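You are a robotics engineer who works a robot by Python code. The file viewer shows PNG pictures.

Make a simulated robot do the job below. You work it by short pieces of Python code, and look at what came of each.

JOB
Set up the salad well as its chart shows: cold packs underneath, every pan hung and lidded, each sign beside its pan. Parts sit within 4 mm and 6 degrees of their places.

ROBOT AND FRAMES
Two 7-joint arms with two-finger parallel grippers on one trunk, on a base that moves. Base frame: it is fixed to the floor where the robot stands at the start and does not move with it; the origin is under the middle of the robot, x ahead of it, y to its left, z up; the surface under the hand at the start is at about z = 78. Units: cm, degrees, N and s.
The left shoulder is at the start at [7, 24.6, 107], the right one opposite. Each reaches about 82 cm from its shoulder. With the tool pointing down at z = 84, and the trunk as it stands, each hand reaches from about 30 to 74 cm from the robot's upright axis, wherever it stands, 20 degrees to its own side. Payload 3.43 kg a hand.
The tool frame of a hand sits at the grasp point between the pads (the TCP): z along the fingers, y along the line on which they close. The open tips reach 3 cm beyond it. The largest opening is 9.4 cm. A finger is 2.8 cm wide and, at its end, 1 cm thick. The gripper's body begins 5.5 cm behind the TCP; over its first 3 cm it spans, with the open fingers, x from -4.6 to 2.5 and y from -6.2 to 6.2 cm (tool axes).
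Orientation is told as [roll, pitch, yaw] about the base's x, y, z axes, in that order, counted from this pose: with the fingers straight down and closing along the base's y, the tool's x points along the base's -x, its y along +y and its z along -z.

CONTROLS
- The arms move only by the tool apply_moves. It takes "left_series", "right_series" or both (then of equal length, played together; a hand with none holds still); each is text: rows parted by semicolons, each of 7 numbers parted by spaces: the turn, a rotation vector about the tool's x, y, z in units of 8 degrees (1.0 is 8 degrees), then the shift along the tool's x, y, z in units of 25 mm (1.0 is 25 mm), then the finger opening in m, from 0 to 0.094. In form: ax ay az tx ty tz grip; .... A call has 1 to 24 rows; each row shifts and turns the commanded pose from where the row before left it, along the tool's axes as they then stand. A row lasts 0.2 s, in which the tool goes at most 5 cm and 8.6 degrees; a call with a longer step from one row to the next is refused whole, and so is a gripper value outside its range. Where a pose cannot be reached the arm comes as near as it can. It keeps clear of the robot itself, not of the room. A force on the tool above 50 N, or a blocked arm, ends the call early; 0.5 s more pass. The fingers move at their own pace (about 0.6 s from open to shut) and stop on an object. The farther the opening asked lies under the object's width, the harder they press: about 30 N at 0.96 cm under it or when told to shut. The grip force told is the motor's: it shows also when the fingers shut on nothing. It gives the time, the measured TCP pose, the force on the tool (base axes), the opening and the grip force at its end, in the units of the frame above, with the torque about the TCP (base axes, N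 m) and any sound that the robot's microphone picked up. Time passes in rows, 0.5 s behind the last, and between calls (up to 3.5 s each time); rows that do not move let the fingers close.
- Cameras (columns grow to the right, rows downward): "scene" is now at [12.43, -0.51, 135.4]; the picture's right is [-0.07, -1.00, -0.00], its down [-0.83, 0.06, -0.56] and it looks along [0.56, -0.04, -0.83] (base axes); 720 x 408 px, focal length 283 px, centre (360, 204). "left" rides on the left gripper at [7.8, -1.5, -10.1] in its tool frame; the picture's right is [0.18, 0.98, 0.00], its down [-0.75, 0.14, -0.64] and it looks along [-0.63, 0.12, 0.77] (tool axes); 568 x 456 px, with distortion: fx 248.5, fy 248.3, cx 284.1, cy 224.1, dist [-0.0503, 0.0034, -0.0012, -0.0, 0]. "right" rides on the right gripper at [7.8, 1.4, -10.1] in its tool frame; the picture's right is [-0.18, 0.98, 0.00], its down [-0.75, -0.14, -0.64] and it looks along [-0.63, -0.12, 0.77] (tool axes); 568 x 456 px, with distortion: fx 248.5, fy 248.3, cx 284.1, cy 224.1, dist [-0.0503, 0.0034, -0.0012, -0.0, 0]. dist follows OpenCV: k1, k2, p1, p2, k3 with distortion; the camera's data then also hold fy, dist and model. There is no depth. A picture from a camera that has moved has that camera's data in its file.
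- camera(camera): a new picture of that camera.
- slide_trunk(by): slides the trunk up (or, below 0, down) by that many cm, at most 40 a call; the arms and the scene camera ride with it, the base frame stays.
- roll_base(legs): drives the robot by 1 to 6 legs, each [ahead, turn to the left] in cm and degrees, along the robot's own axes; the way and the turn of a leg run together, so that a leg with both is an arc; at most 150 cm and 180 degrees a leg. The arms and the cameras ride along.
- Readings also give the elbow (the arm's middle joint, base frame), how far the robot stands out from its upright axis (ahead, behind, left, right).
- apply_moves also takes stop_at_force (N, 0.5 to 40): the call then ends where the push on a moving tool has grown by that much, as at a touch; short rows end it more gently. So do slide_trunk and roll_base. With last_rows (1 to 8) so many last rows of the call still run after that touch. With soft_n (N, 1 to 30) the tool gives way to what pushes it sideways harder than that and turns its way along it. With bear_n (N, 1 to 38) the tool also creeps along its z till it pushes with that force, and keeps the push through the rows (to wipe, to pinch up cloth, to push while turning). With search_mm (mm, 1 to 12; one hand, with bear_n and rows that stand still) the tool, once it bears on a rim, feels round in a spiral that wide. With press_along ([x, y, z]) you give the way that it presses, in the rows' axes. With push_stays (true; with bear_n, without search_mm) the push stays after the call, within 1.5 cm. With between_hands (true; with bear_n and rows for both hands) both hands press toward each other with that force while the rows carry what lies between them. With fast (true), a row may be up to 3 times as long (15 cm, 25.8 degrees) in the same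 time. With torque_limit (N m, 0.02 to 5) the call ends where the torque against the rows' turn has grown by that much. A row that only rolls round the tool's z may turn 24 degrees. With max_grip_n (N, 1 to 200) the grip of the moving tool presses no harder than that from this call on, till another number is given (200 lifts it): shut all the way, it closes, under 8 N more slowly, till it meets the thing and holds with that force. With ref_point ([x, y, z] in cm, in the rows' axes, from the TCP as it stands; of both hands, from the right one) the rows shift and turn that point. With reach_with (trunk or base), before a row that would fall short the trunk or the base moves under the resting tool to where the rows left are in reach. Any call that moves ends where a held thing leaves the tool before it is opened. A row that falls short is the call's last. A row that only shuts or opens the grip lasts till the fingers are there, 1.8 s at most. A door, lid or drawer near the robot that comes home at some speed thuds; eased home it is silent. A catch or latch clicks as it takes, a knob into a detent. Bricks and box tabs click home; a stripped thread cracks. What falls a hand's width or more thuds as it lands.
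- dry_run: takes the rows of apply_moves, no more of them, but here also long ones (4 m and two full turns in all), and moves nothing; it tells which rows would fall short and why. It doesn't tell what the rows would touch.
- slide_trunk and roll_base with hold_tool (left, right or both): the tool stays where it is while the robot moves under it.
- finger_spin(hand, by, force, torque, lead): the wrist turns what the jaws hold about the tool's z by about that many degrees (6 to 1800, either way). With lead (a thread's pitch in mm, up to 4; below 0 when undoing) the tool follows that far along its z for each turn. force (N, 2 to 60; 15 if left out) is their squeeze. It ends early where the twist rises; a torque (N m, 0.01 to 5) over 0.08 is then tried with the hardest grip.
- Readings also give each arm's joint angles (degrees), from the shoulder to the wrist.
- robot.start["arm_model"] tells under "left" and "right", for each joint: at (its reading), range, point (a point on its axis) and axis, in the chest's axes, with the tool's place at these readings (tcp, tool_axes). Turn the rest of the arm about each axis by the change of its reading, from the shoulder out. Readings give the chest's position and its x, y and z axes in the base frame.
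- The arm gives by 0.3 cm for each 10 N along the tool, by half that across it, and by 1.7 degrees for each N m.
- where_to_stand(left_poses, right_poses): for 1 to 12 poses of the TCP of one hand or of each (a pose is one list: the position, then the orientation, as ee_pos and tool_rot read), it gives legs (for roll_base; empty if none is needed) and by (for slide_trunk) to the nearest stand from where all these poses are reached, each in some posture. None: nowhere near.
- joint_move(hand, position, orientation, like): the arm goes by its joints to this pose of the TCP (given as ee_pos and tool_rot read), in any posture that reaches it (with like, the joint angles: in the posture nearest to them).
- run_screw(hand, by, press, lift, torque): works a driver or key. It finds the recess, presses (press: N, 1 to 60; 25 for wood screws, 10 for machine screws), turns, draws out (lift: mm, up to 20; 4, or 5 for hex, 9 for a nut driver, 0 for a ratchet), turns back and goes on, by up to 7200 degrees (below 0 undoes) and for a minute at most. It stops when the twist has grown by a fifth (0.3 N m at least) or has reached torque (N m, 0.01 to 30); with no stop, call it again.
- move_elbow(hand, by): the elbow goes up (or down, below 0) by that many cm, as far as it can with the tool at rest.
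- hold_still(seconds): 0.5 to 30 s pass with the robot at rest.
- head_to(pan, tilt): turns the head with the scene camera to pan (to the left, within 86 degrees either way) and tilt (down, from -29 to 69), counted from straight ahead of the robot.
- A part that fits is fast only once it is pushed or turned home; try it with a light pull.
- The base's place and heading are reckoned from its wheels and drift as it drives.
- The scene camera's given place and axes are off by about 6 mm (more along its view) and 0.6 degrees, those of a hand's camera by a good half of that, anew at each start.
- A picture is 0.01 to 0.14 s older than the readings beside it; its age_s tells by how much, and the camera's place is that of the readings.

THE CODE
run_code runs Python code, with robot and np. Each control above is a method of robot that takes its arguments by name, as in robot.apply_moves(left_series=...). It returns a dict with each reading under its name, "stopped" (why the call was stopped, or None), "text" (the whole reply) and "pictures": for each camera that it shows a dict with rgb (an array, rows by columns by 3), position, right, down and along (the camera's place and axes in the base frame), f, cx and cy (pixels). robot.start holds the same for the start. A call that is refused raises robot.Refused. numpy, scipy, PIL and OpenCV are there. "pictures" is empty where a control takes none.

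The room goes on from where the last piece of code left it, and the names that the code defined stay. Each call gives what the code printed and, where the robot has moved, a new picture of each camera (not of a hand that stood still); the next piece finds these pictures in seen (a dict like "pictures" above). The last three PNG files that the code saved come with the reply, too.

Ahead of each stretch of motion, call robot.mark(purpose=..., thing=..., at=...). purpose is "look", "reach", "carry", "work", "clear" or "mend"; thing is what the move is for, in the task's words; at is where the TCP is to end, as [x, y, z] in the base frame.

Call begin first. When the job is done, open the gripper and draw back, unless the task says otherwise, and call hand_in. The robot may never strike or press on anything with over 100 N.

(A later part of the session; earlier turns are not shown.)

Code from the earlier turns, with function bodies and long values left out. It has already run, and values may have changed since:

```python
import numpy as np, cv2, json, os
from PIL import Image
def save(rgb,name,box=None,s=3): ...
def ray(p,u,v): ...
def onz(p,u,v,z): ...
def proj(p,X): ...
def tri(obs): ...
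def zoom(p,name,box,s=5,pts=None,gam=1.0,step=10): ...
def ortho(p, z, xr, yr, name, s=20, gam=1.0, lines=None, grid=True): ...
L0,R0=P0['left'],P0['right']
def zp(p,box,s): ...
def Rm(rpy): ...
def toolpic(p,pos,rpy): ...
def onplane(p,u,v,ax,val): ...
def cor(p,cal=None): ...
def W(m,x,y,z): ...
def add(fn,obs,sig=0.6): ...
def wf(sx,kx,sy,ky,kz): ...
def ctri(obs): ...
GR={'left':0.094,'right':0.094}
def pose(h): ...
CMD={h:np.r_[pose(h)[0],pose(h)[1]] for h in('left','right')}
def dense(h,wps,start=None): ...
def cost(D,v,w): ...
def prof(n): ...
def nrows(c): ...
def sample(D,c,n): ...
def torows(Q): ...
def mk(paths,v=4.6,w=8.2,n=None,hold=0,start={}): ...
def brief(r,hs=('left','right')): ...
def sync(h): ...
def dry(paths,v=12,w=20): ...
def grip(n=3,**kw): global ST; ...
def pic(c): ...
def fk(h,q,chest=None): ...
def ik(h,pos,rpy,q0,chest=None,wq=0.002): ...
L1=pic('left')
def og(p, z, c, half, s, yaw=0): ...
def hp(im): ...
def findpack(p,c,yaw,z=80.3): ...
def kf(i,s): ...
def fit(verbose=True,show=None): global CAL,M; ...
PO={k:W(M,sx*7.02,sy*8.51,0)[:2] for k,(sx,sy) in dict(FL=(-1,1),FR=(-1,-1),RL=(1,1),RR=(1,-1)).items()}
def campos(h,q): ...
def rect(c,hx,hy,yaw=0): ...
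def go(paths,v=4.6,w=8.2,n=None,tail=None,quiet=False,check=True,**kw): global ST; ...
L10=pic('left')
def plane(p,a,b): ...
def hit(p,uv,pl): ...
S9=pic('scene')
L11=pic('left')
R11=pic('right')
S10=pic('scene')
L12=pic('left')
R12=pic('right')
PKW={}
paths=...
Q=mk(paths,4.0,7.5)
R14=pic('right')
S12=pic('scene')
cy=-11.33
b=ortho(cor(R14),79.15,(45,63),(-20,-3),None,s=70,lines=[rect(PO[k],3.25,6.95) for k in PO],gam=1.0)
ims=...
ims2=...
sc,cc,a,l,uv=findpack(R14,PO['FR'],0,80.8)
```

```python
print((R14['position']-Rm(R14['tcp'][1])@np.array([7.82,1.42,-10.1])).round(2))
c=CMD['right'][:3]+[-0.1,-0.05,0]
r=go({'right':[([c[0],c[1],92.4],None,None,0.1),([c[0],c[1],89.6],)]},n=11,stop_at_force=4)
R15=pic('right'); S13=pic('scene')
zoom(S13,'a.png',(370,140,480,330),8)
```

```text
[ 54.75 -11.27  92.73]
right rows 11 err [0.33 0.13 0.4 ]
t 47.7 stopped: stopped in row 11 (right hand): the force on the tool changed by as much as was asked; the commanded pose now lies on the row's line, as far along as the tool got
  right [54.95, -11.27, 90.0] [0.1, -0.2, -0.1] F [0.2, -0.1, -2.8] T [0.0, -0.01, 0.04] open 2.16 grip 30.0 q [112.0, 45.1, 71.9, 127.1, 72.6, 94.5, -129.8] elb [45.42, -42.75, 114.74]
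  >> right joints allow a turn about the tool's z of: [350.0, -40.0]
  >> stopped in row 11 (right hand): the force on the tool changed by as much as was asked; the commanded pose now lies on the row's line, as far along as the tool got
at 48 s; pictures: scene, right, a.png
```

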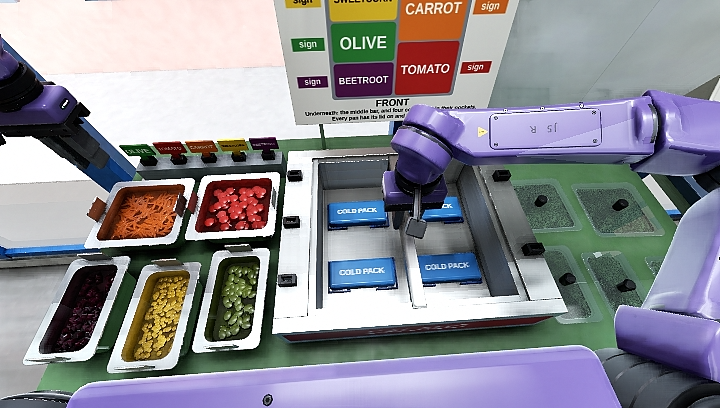

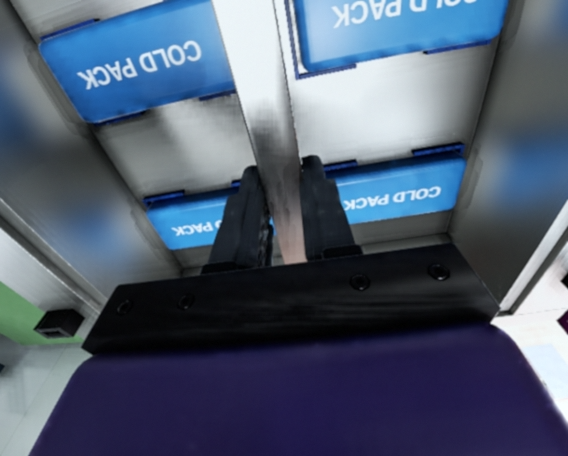

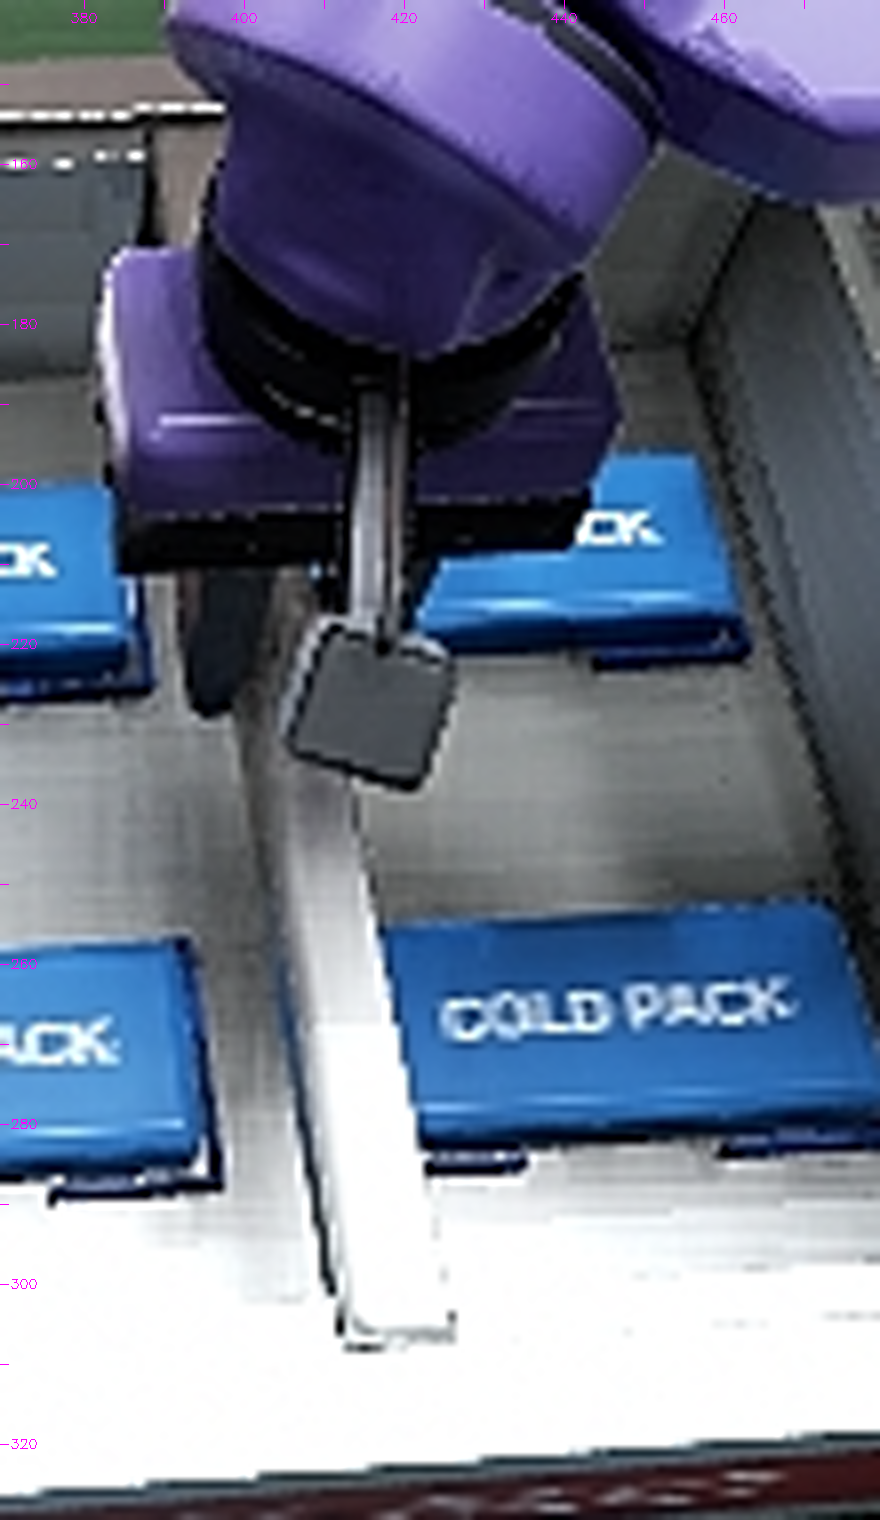

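```python
robot.mark(purpose="clear", thing="the middle bar", at=[54.9,-11.3,97])
r=grip(n=1,right=0.042)
ims=[ortho(cor(p),79.0,(30,72),(-76,-34),None,s=19) for p in (S9,R11,S10,R12)]
Image.fromarray(np.vstack([np.hstack(ims[:2]),np.hstack(ims[2:])])).save('a.png')
ims=[ortho(cor(p),84.1,(31,75),(11,55),None,s=19) for p in (S9,L11,S10,L12)]
Image.fromarray(np.vstack([np.hstack(ims[:2]),np.hstack(ims[2:])])).save('b.png')
```

```text
t 48.2 stopped: None
  right [54.99, -11.41, 90.02] [0.1, -0.2, -0.1] F [-0.5, 0.9, -0.5] T [-0.03, -0.02, 0.05] open 4.25 grip 0.0 q [112.0, 45.3, 71.8, 127.2, 72.6, 94.5, -129.9] elb [45.28, -43.17, 114.74]
  >> right joints allow a turn about the tool's z of: [350.0, -40.0]
at 48 s; pictures: scene, right, a.png, b.png
```

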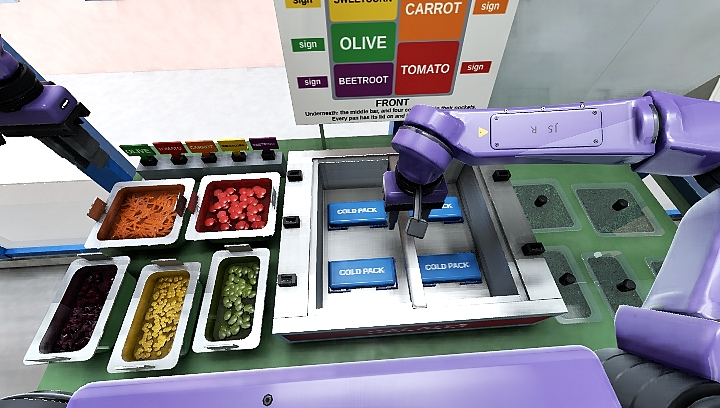

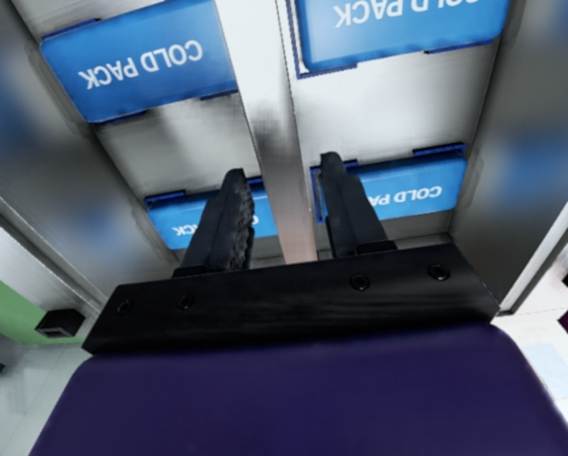

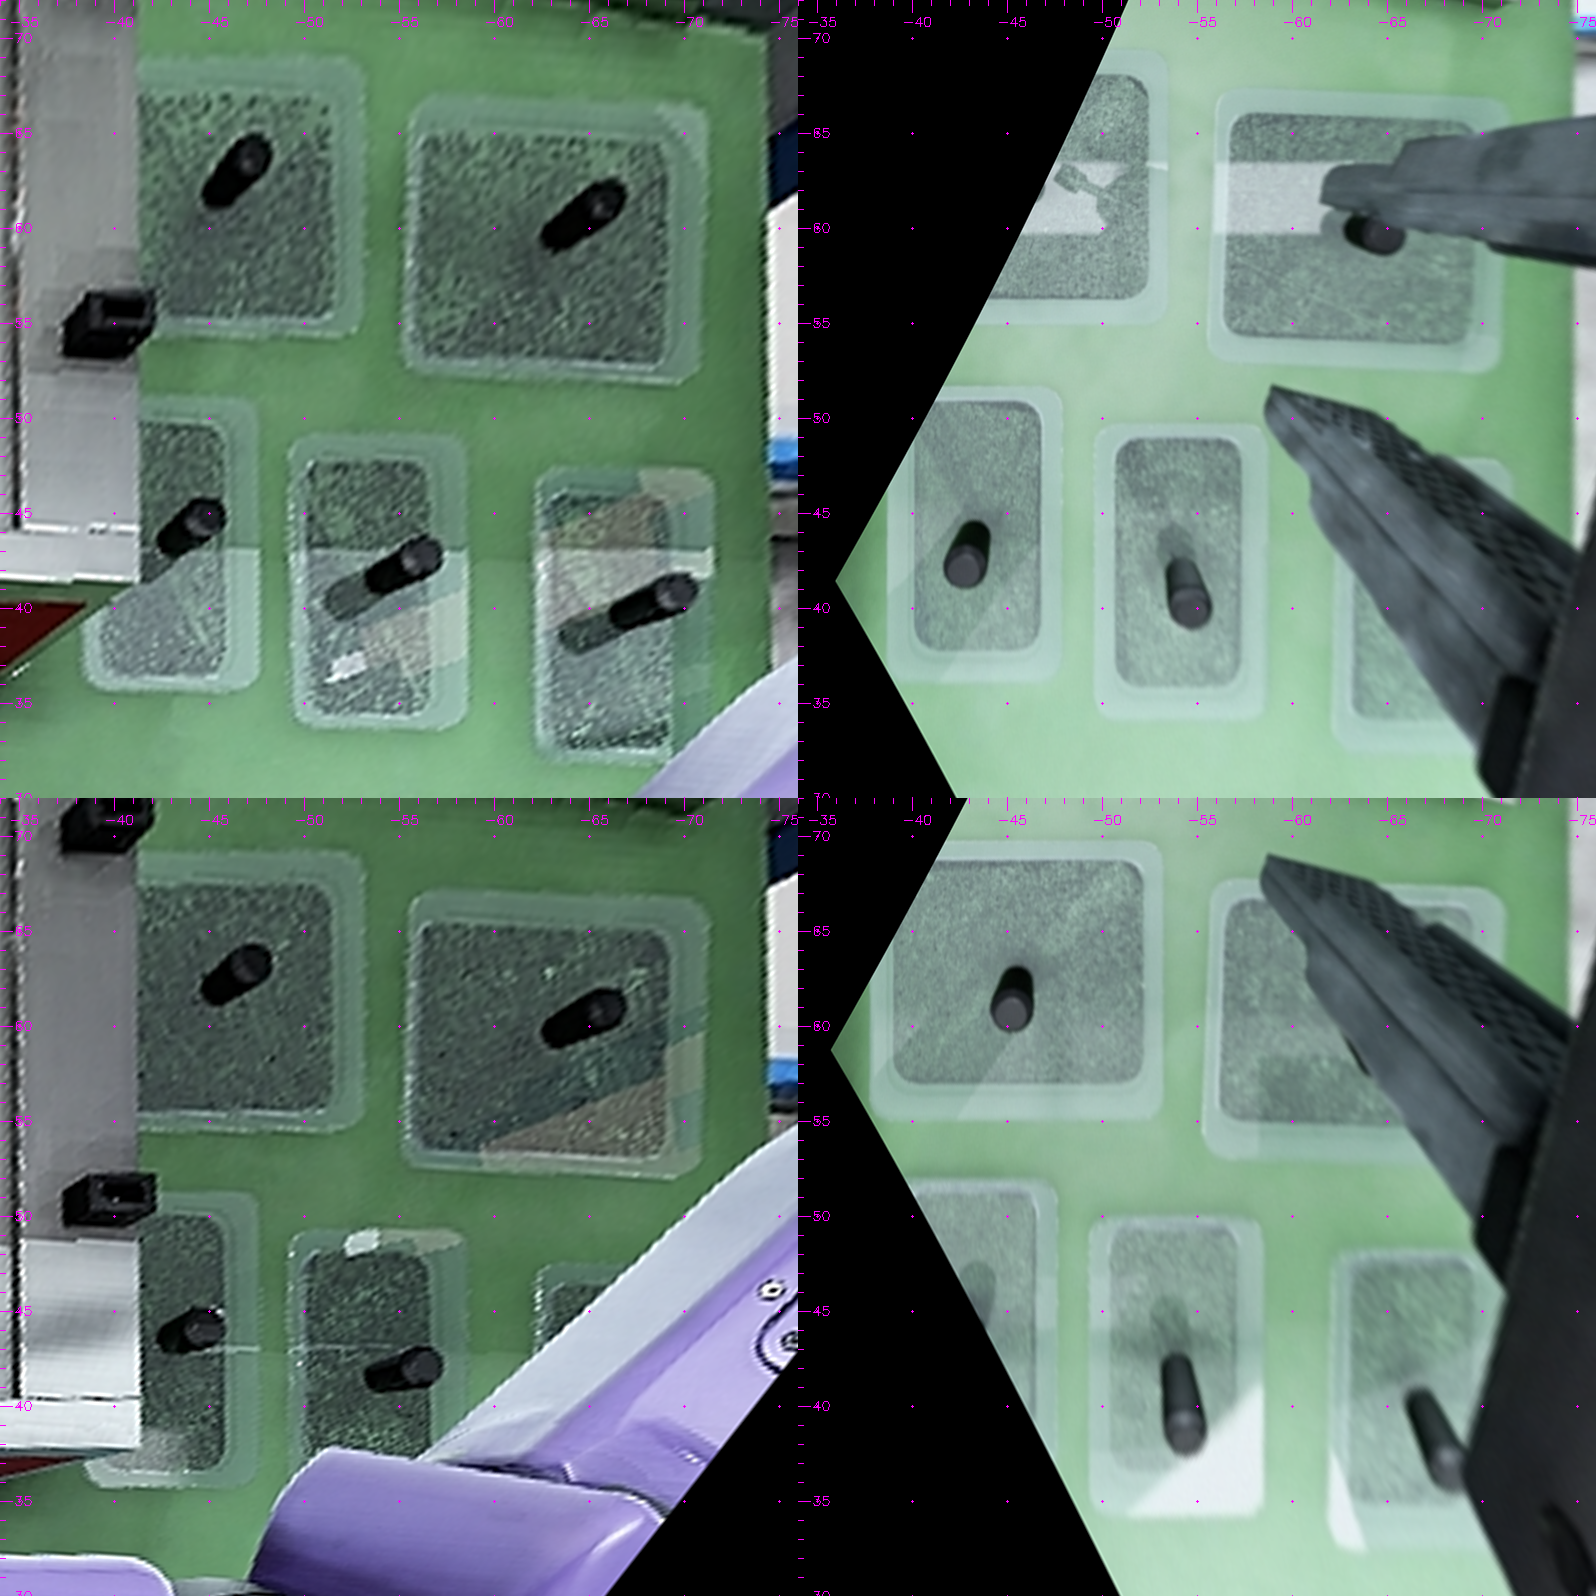

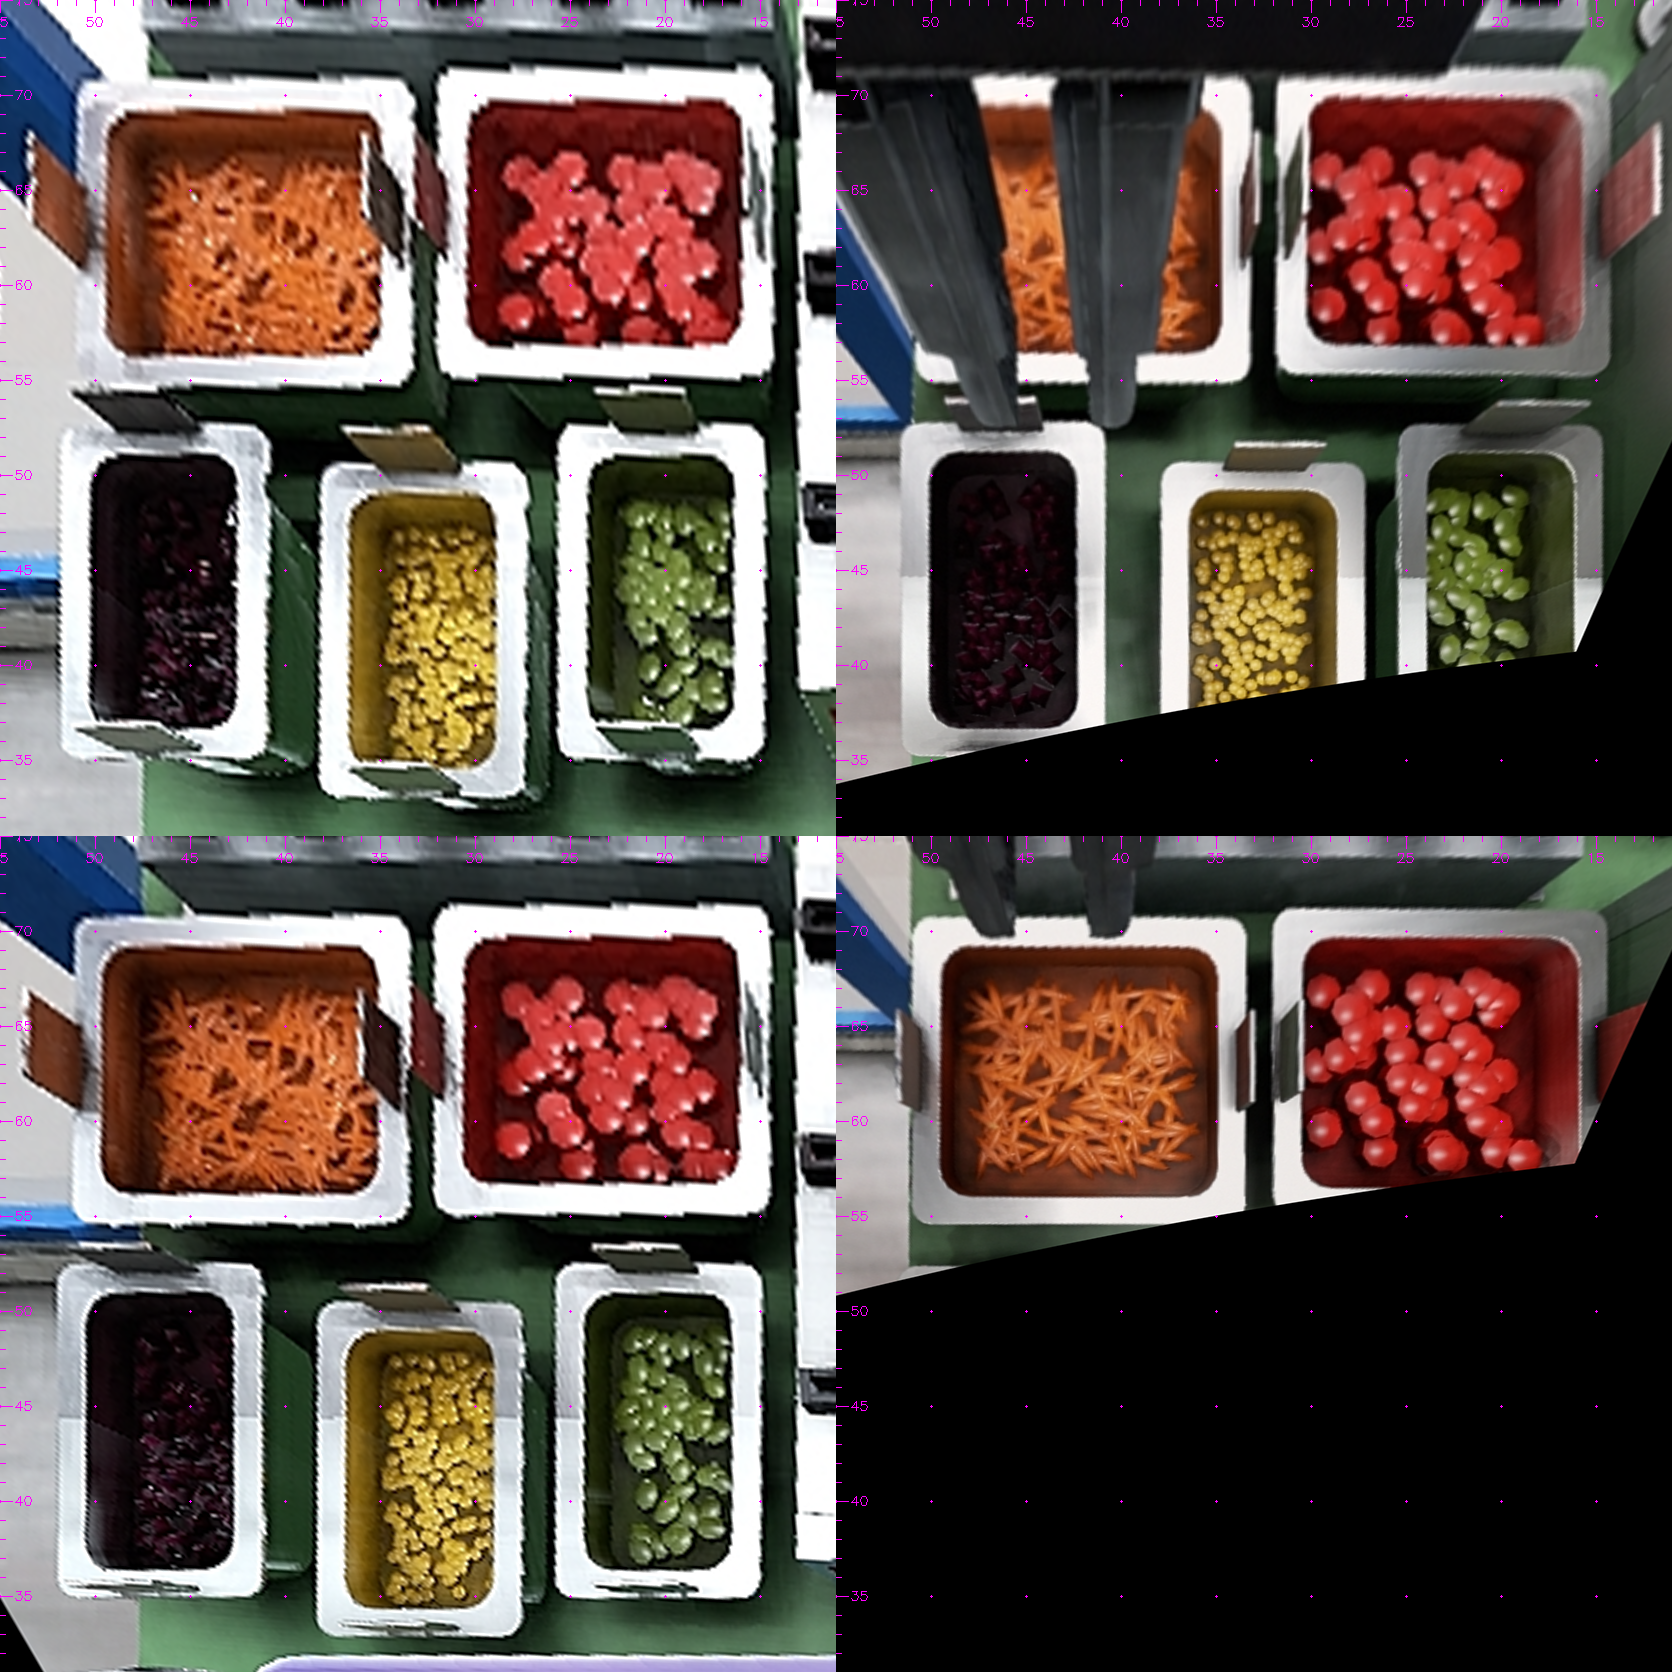

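```python
Lp=[[62.7,50.6,87.3,0,0,0],[62.7,50.6,100,0,0,0],[62.8,-11.8,100,0,0,0],[62.8,-11.8,91.4,0,0,0],[46.6,-11.8,100,0,0,0],[46.6,-11.8,91.4,0,0,0],[43.9,6,91.4,0,0,0],[43.9,6,100,0,0,0],[50.3,32.8,87.3,0,0,-90],[52.3,20.3,87.3,0,0,-90],[65.5,6,100,0,0,0]]
Rp=[[62.3,-45.4,82.5,0,0,-90],[60,-63.5,82.5,0,0,-90],[44,-43,82.5,0,0,-90],[41.8,-54,82.5,0,0,-90],[40,-67,82.5,0,0,-90],[65.5,-2.5,93,0,0,0],[43.9,-2.5,93,0,0,0],[46.6,-20.2,93,0,0,-90],[46.6,-20.2,98,0,0,-90]]
for sh in (0,4,6,8,10):
    f=lambda P:[[p[0]+sh]+p[1:] for p in P]
    print(17.3-sh,robot.where_to_stand(left_poses=f(Lp))['text'].replace('\n',' '),'|',robot.where_to_stand(right_poses=f(Rp))['text'].replace('\n',' '))
```

```text
17.3 legs: [[-7.5, 0.0], [0.0, -15.0]] by: 10.0 | legs: [] by: -10.0
13.3 legs: [[0.0, -45.0], [-10.61, 0.0], [0.0, 15.0]] by: 0.0 | legs: [] by: 0.0
11.3 legs: [[0.0, -45.0], [-10.61, 0.0], [0.0, 15.0]] by: 0.0 | legs: [] by: 0.0
9.3 legs: [[0.0, -15.0]] by: 10.0 | legs: [[0.0, -45.0], [10.61, 0.0], [0.0, 45.0]] by: 10.0
7.300000000000001 legs: [[0.0, -90.0], [-7.5, 0.0], [0.0, 60.0]] by: 0.0 | legs: [[0.0, -45.0], [10.61, 0.0], [0.0, 45.0]] by: 10.0
at 48 s; pictures: scene
```

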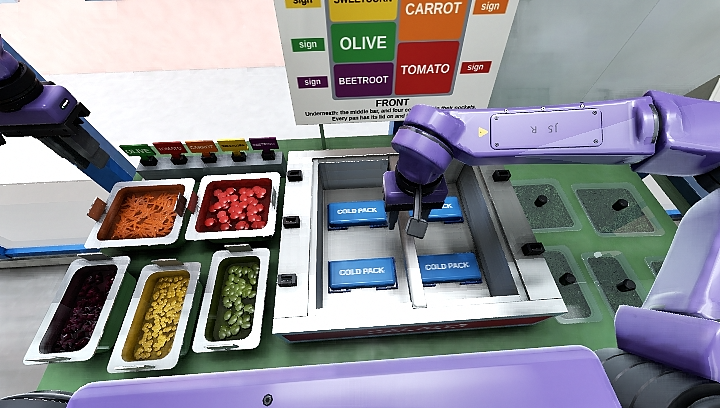

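```python
for sh in (0,4,6,8):
    for h,PP in(('left',Lp),('right',Rp)):
        bad=[]
        for p in PP:
            t=robot.where_to_stand(**{h+'_poses':[[p[0]+sh]+p[1:]]})
            if t['legs']!=[] or t['by']!=0: bad.append((p[:3],t['legs'],t['by']))
        print(round(17.3-sh,1),h,bad)
```

```text
17.3 left [([62.8, -11.8, 100], [[0.0, -15.0]], 0.0), ([62.8, -11.8, 91.4], [[0.0, -90.0], [7.5, 0.0], [0.0, 90.0]], 0.0), ([46.6, -11.8, 100], [], -10.0), ([46.6, -11.8, 91.4], [[0.0, -90.0], [7.5, 0.0], [0.0, 90.0]], 0.0)]
17.3 right [([60, -63.5, 82.5], [[0.0, -90.0], [7.5, 0.0], [0.0, 90.0]], 0.0), ([46.6, -20.2, 93], [], -10.0), ([46.6, -20.2, 98], [], -10.0)]
13.3 left [([62.7, 50.6, 100], [], 10.0), ([62.8, -11.8, 100], [[0.0, -90.0], [15.0, 0.0], [0.0, 90.0]], 0.0), ([62.8, -11.8, 91.4], [[0.0, -15.0]], 0.0), ([46.6, -11.8, 100], [[0.0, -90.0], [7.5, 0.0], [0.0, 90.0]], -10.0), ([46.6, -11.8, 91.4], [[0.0, -90.0], [15.0, 0.0], [0.0, 90.0]], 0.0)]
13.3 right [([60, -63.5, 82.5], [[0.0, -90.0], [15.0, 0.0], [0.0, 90.0]], 0.0)]
11.3 left [([62.7, 50.6, 87.3], [[0.0, -90.0], [-7.5, 0.0], [0.0, 90.0]], 0.0), ([62.7, 50.6, 100], [[0.0, -90.0], [-7.5, 0.0], [0.0, 90.0]], 0.0), ([62.8, -11.8, 100], [[0.0, -45.0], [10.61, 0.0], [0.0, 45.0]], 10.0), ([62.8, -11.8, 91.4], [[0.0, -90.0], [15.0, 0.0], [0.0, 90.0]], 0.0), ([46.6, -11.8, 100], [[0.0, -90.0], [15.0, 0.0], [0.0, 90.0]], 0.0), ([46.6, -11.8, 91.4], [[0.0, 45.0], [-10.61, 0.0], [0.0, -45.0]], 0.0), ([65.5, 6, 100], [[0.0, -90.0], [7.5, 0.0], [0.0, 90.0]], 0.0)]
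11.3 right [([60, -63.5, 82.5], [[0.0, -90.0], [15.0, 0.0], [0.0, 90.0]], 0.0), ([65.5, -2.5, 93], [[0.0, -90.0], [-7.5, 0.0], [0.0, 90.0]], 0.0)]
9.3 left [([62.7, 50.6, 87.3], [[0.0, -90.0], [-7.5, 0.0], [0.0, 90.0]], 0.0), ([62.7, 50.6, 100], [[7.5, 0.0]], 10.0), ([62.8, -11.8, 100], [[0.0, -45.0], [10.61, 0.0], [0.0, 45.0]], 10.0), ([62.8, -11.8, 91.4], [[0.0, -45.0], [10.61, 0.0], [0.0, 45.0]], 10.0), ([46.6, -11.8, 100], [[0.0, -90.0], [15.0, 0.0], [0.0, 90.0]], 0.0), ([46.6, -11.8, 91.4], [[0.0, -15.0]], 0.0), ([65.5, 6, 100], [[0.0, -15.0]], 0.0)]
9.3 right [([60, -63.5, 82.5], [[0.0, -90.0], [15.0, 0.0], [0.0, 90.0]], 0.0), ([65.5, -2.5, 93], [[0.0, 15.0]], 0.0)]
at 48 s; pictures: scene
```

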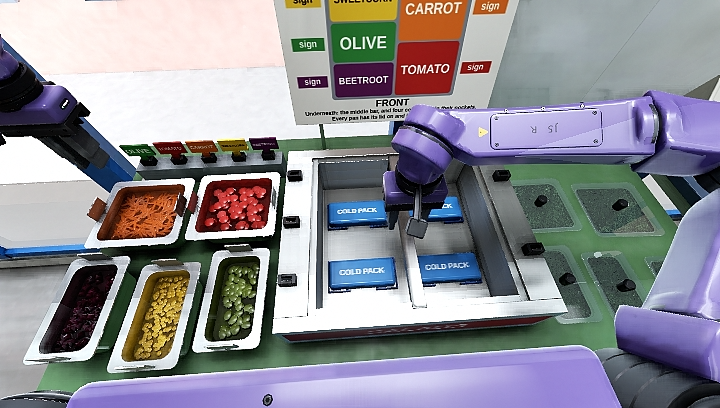

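```python
def emu(p,yaw,stand,dz=0):
    bx,by,th=stand; a=np.radians(-th); v=np.array(p[:2])-[bx,by]
    return [17.26+v[0]*np.cos(a)-v[1]*np.sin(a),v[0]*np.sin(a)+v[1]*np.cos(a),p[2]-dz],[0,0,yaw-th]
def test(h,seq,stand,dz=0,other=None,n=24):
    wps=[emu(p,y,stand,dz)+(None,0) for p,y in seq]
    Q=[np.r_[CMD[h],GR[h]]]; idx=[]
    k=max(1,n//len(wps))
    for w in wps:
        b=np.r_[w[0],w[1],GR[h]]; a=Q[-1]
        for t in np.linspace(0,1,k+1)[1:]: Q.append(a+(b-a)*t)
    rows={h:torows(np.array(Q))}
    o='left' if h=='right' else 'right'
    if other is not None:
        a=np.r_[CMD[o],GR[o]]; b=np.r_[other,GR[o]]
        rows[o]=torows(np.array([a]+[b]*(len(Q)-1)))
    t=robot.dry_run(**{x+'_series':'; '.join(v) for x,v in rows.items()})['text']
    return 'ok' if 'every row' in t else f'k={k} '+t[:150]
PANS={'carrot':[([62.7,50.6,87.3],0),([62.7,50.6,100],0),([62.8,-11.8,100],0),([62.8,-11.8,91.4],0)],
'tomato':[([63.1,31.6,87.3],0),([63.1,31.6,100],0),([46.6,-11.8,100],0),([46.6,-11.8,91.4],0)],
'corn':[([50.3,32.8,100],-90),([50.3,32.8,87.3],-90),([50.3,32.8,100],-90),([65.5,6,100],0),([65.5,6,91.4],0)],
'olive':[([52.3,20.3,100],-90),([52.3,20.3,87.3],-90),([52.3,20.3,100],-90),([54.7,6,100],0),([54.7,6,91.4],0)],
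'beet':[([52.3,46.4,100],-90),([52.3,46.4,87.3],-90),([52.3,46.4,100],-90),([43.9,6,100],0),([43.9,6,91.4],0)]}
for st in [(17.26,0,0),(13.3,0,0),(12,0,-5),(10,0,-10),(9.3,0,-15)]:
    print(st)
    for k,s in PANS.items(): print('   ',k,test('left',s,st,other=[62,-48,100,0,0,-90]))
```

```text
(17.26, 0, 0)
    carrot ok
    tomato ok
    corn ok
    olive ok
    beet ok
(13.3, 0, 0)
    carrot ok
    tomato ok
    corn ok
    olive ok
    beet ok
(12, 0, -5)
    carrot ok
    tomato ok
    corn ok
    olive ok
    beet ok
(10, 0, -10)
    carrot ok
    tomato ok
    corn ok
    olive ok
    beet ok
(9.3, 0, -15)
    carrot ok
    tomato ok
    corn ok
    olive ok
    beet ok
at 48 s; pictures: scene
```

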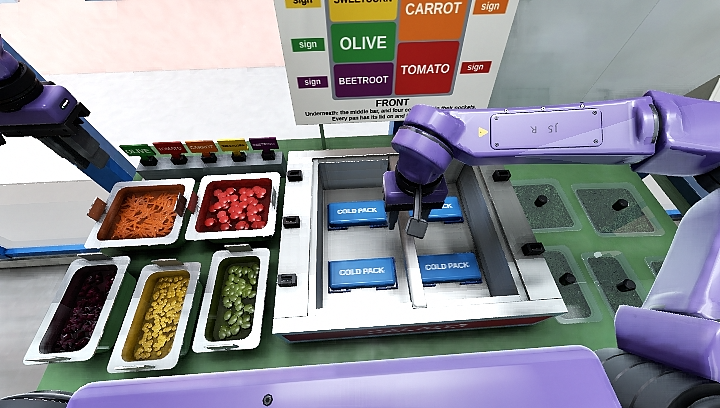

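```python
robot.mark(purpose="reach", thing="the carrot pan", at=[62.7,50.6,87.4])
paths={'right':[([55,-11.4,96],None,None,3),([62.3,-45.4,99],[0,0,-120],0.04)],
       'left':[([62.7,50.6,95],[0,0,0],0.018,4),([62.7,50.6,87.4],)]}
r=go(paths)
L13=pic('left'); S14=pic('scene'); R16=pic('right')
ortho(cor(L13),84.1,(53,72),(38,56),'a.png',s=55)
zoom(S14,'b.png',(280,135,570,345),5)
```

```text
right rows 18 err [-0.11  0.02  0.09]
left rows 18 err [0.02 0.04 0.13]
t 52.4 stopped: None
  right [62.19, -45.38, 99.09] [-0.3, -0.3, -120.0] F [-0.8, 0.1, -0.2] T [0.01, -0.01, -0.01] open 4.07 grip 0.0 q [132.6, 81.4, 60.7, 100.3, 52.6, 127.8, -87.4] elb [30.52, -52.82, 110.83]
  left [62.72, 50.64, 87.53] [0.1, -0.1, -0.2] F [-0.2, 0.5, 2.0] T [0.0, 0.01, -0.01] open 1.8 grip 0.2 q [147.3, 81.0, 25.8, 95.4, -52.9, -98.7, 39.4] elb [29.84, 53.22, 110.5]
  >> left joints allow a turn about the tool's z of: [210.0, -210.0]
  >> right joints allow a turn about the tool's z of: [260.0, -80.0]
at 52 s; pictures: scene, right, left, a.png, b.png
```

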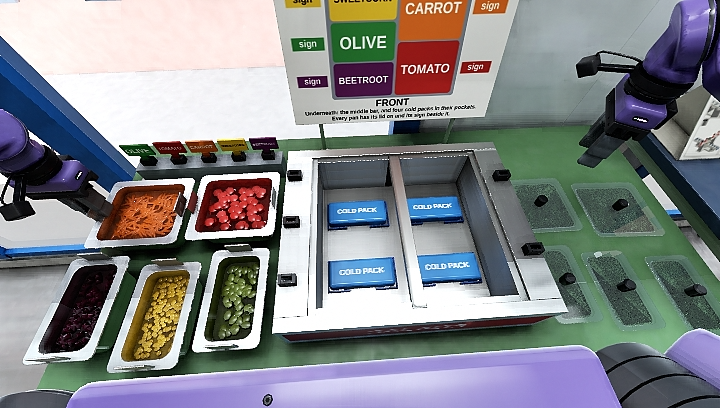

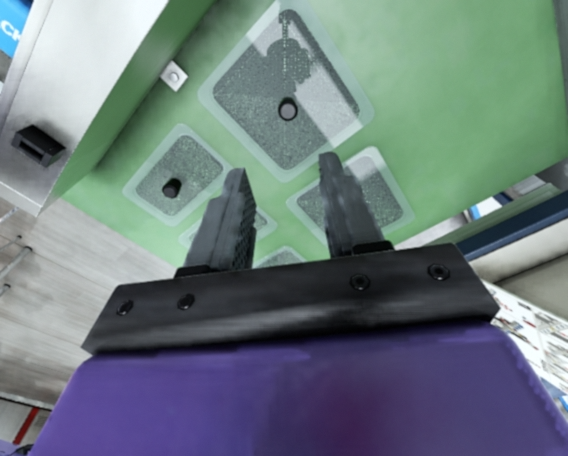

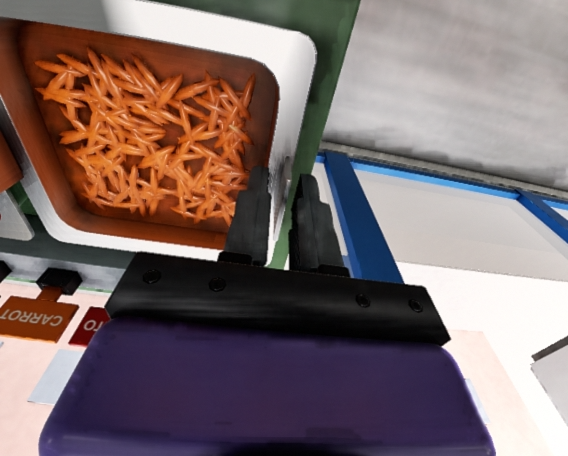

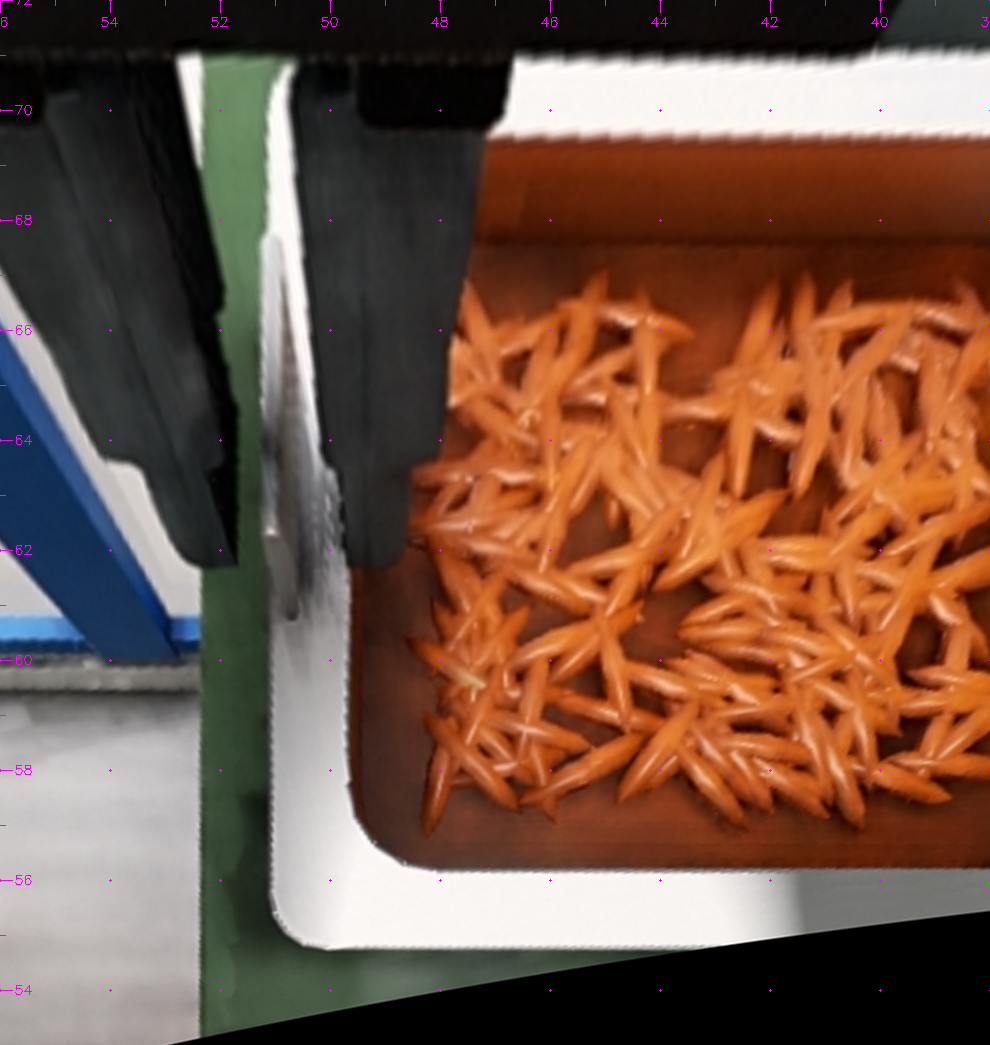

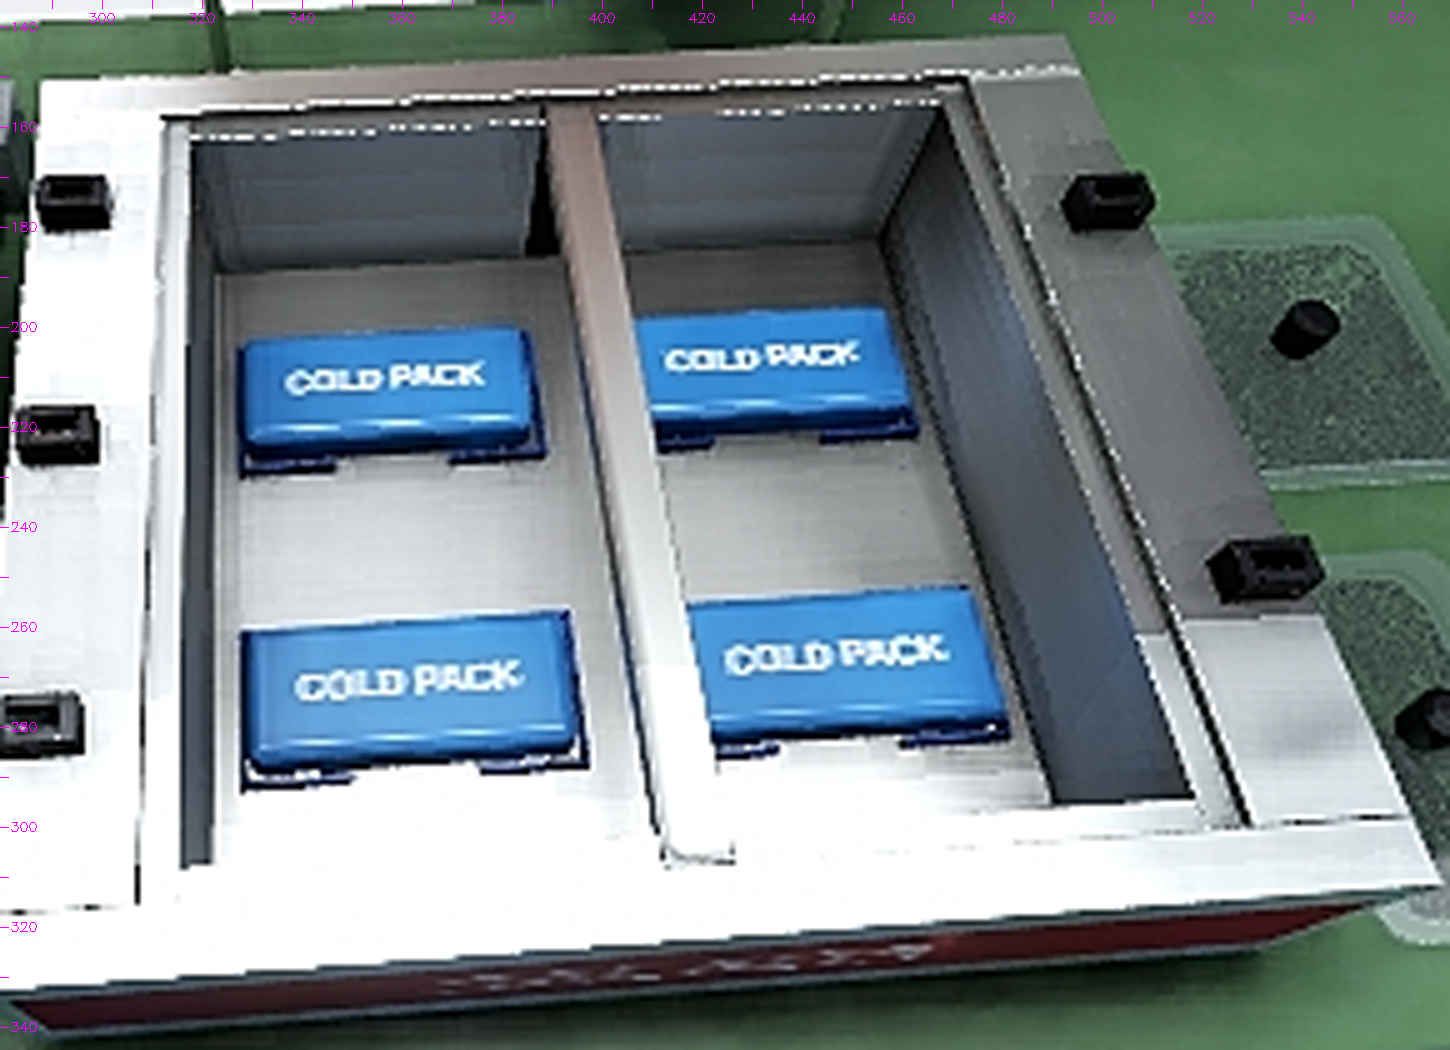

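```python
r=go({'left':[([62.75,50.64,87.55],)]},n=1,tail=[0.0,0.0])
L14=pic('left')
robot.mark(purpose="carry", thing="the carrot pan", at=[62.8,-11.8,91.4])
r=go({'left':[([62.75,50.64,90.0],)]},n=5,tail=[None,None,None])
L15=pic('left'); S15=pic('scene')
a=ortho(cor(L14),84.55,(53,72),(38,53),None,s=55); b=ortho(cor(L15),87.0,(53,72),(38,53),None,s=55)
Image.fromarray(np.hstack([a,b])).save('a.png')
```

```text
left rows 3 err [ 0.23 -0.01  0.  ]
t 53.3 stopped: None
  left [62.98, 50.63, 87.55] [0.0, 0.0, -0.2] F [-1.2, -1.2, -0.6] T [0.0, -0.03, -0.02] open 0.76 grip 29.8 q [147.1, 80.6, 25.9, 95.1, -52.6, -98.5, 39.1] elb [29.79, 52.93, 110.84]
  >> left joints allow a turn about the tool's z of: [210.0, -210.0]
left rows 8 err [ 0.2   0.05 -0.06]
t 56.0 stopped: None
  left [62.95, 50.69, 89.94] [-0.1, 0.3, -0.3] F [0.1, 0.2, -6.8] T [0.6, -0.07, -0.01] open 0.77 grip 29.9 q [150.5, 80.4, 26.1, 95.0, -49.4, -103.6, 41.4] elb [29.39, 52.91, 111.27]
  >> left joints allow a turn about the tool's z of: [210.0, -210.0]
at 56 s; pictures: scene, left, a.png
```

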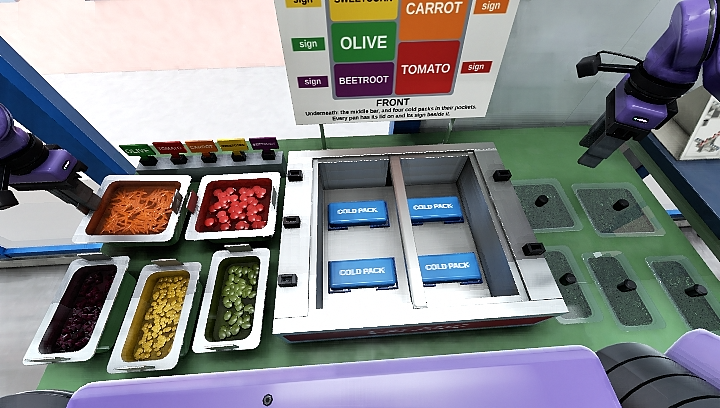

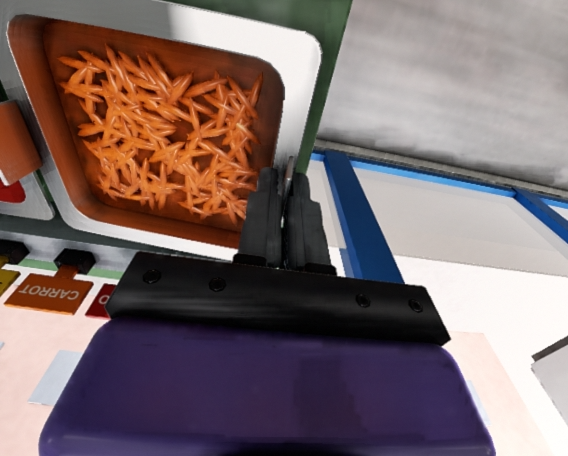

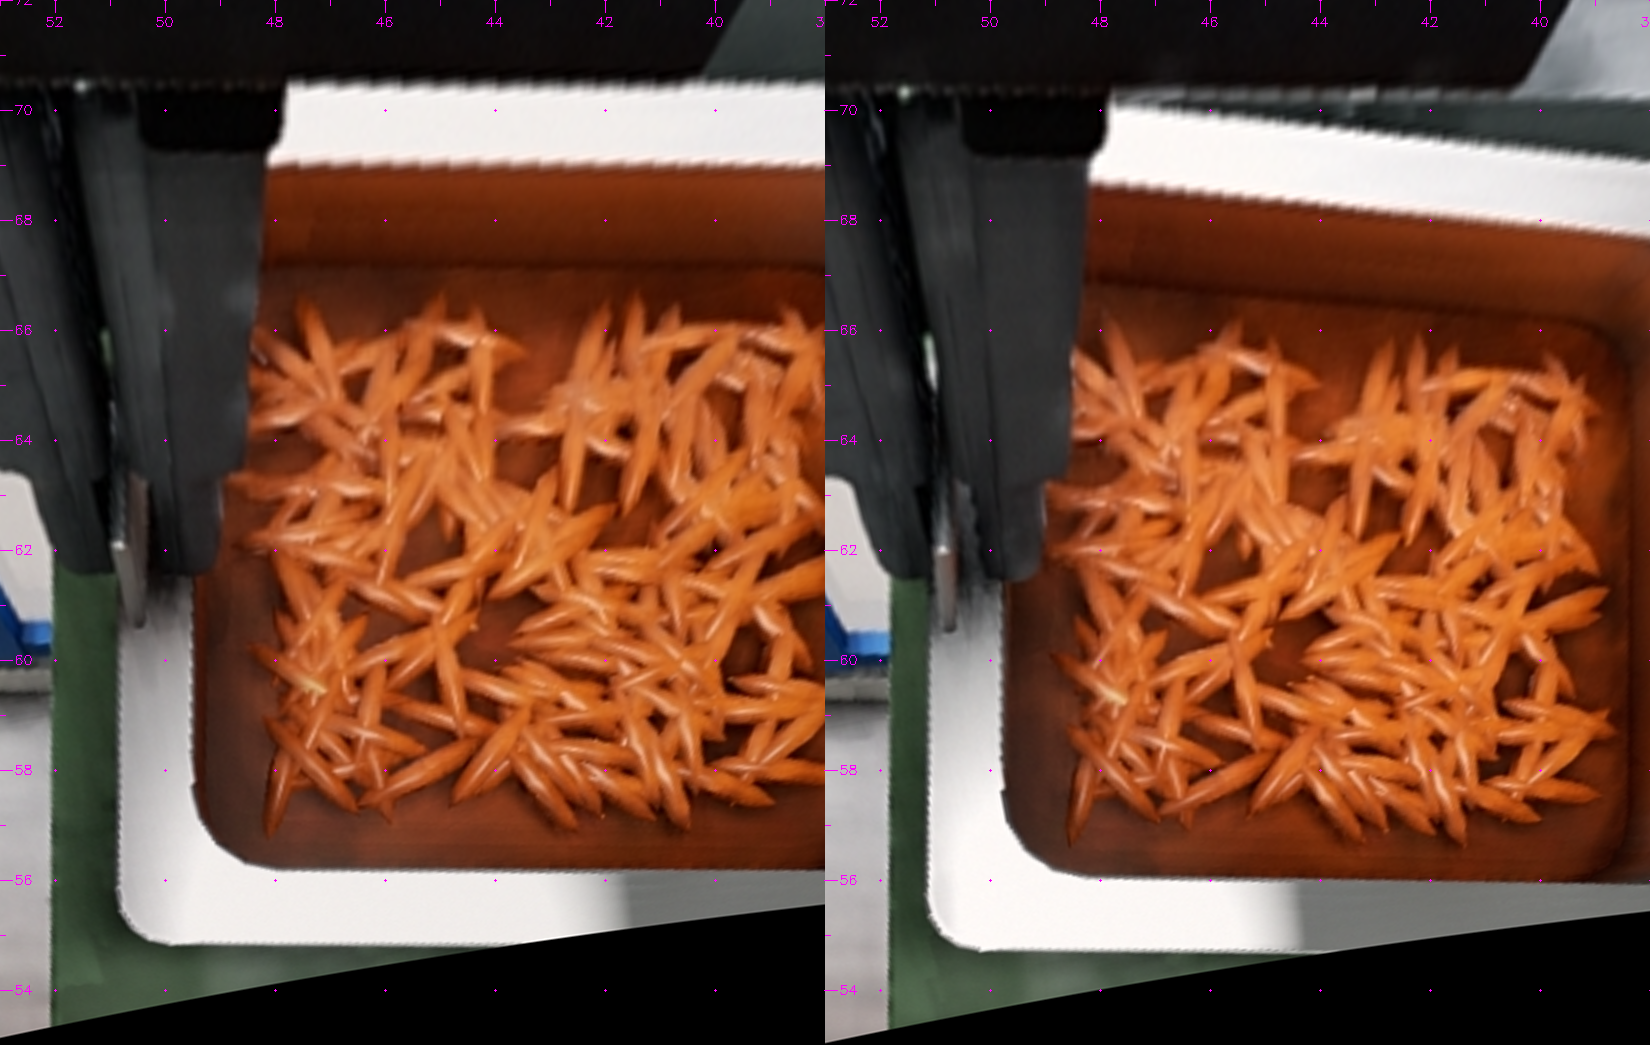

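```python
def shift(p,q,box):
    x0,y0,x1,y1=box
    a=cv2.cvtColor(p['rgb'][y0:y1,x0:x1],cv2.COLOR_RGB2GRAY).astype(np.float32); b=cv2.cvtColor(q['rgb'][y0:y1,x0:x1],cv2.COLOR_RGB2GRAY).astype(np.float32)
    Wm=np.eye(2,3,dtype=np.float32)
    sc,Wm=cv2.findTransformECC(a,b,Wm,cv2.MOTION_TRANSLATION,(3,100,1e-6),None,5); return round(sc,3),Wm[:,2].round(2)
ST=robot.hold_still(seconds=2); brief(ST,['left'])
L16=pic('left')
print(shift(L15,L16,(60,40,130,190)),shift(L15,L16,(190,70,250,160)))
```

```text
t 58.0 stopped: None
  left [62.92, 50.68, 89.96] [-0.1, 0.3, -0.3] F [-0.4, -0.9, -7.4] T [0.62, -0.04, -0.02] open 0.77 grip 29.4 q [150.7, 80.5, 26.0, 95.1, -49.5, -103.7, 41.5] elb [29.44, 53.22, 110.99]
(0.999, array([0.03, 0.01], dtype=float32)) (0.999, array([0.01, 0.02], dtype=float32))
at 58 s; pictures: scene
```

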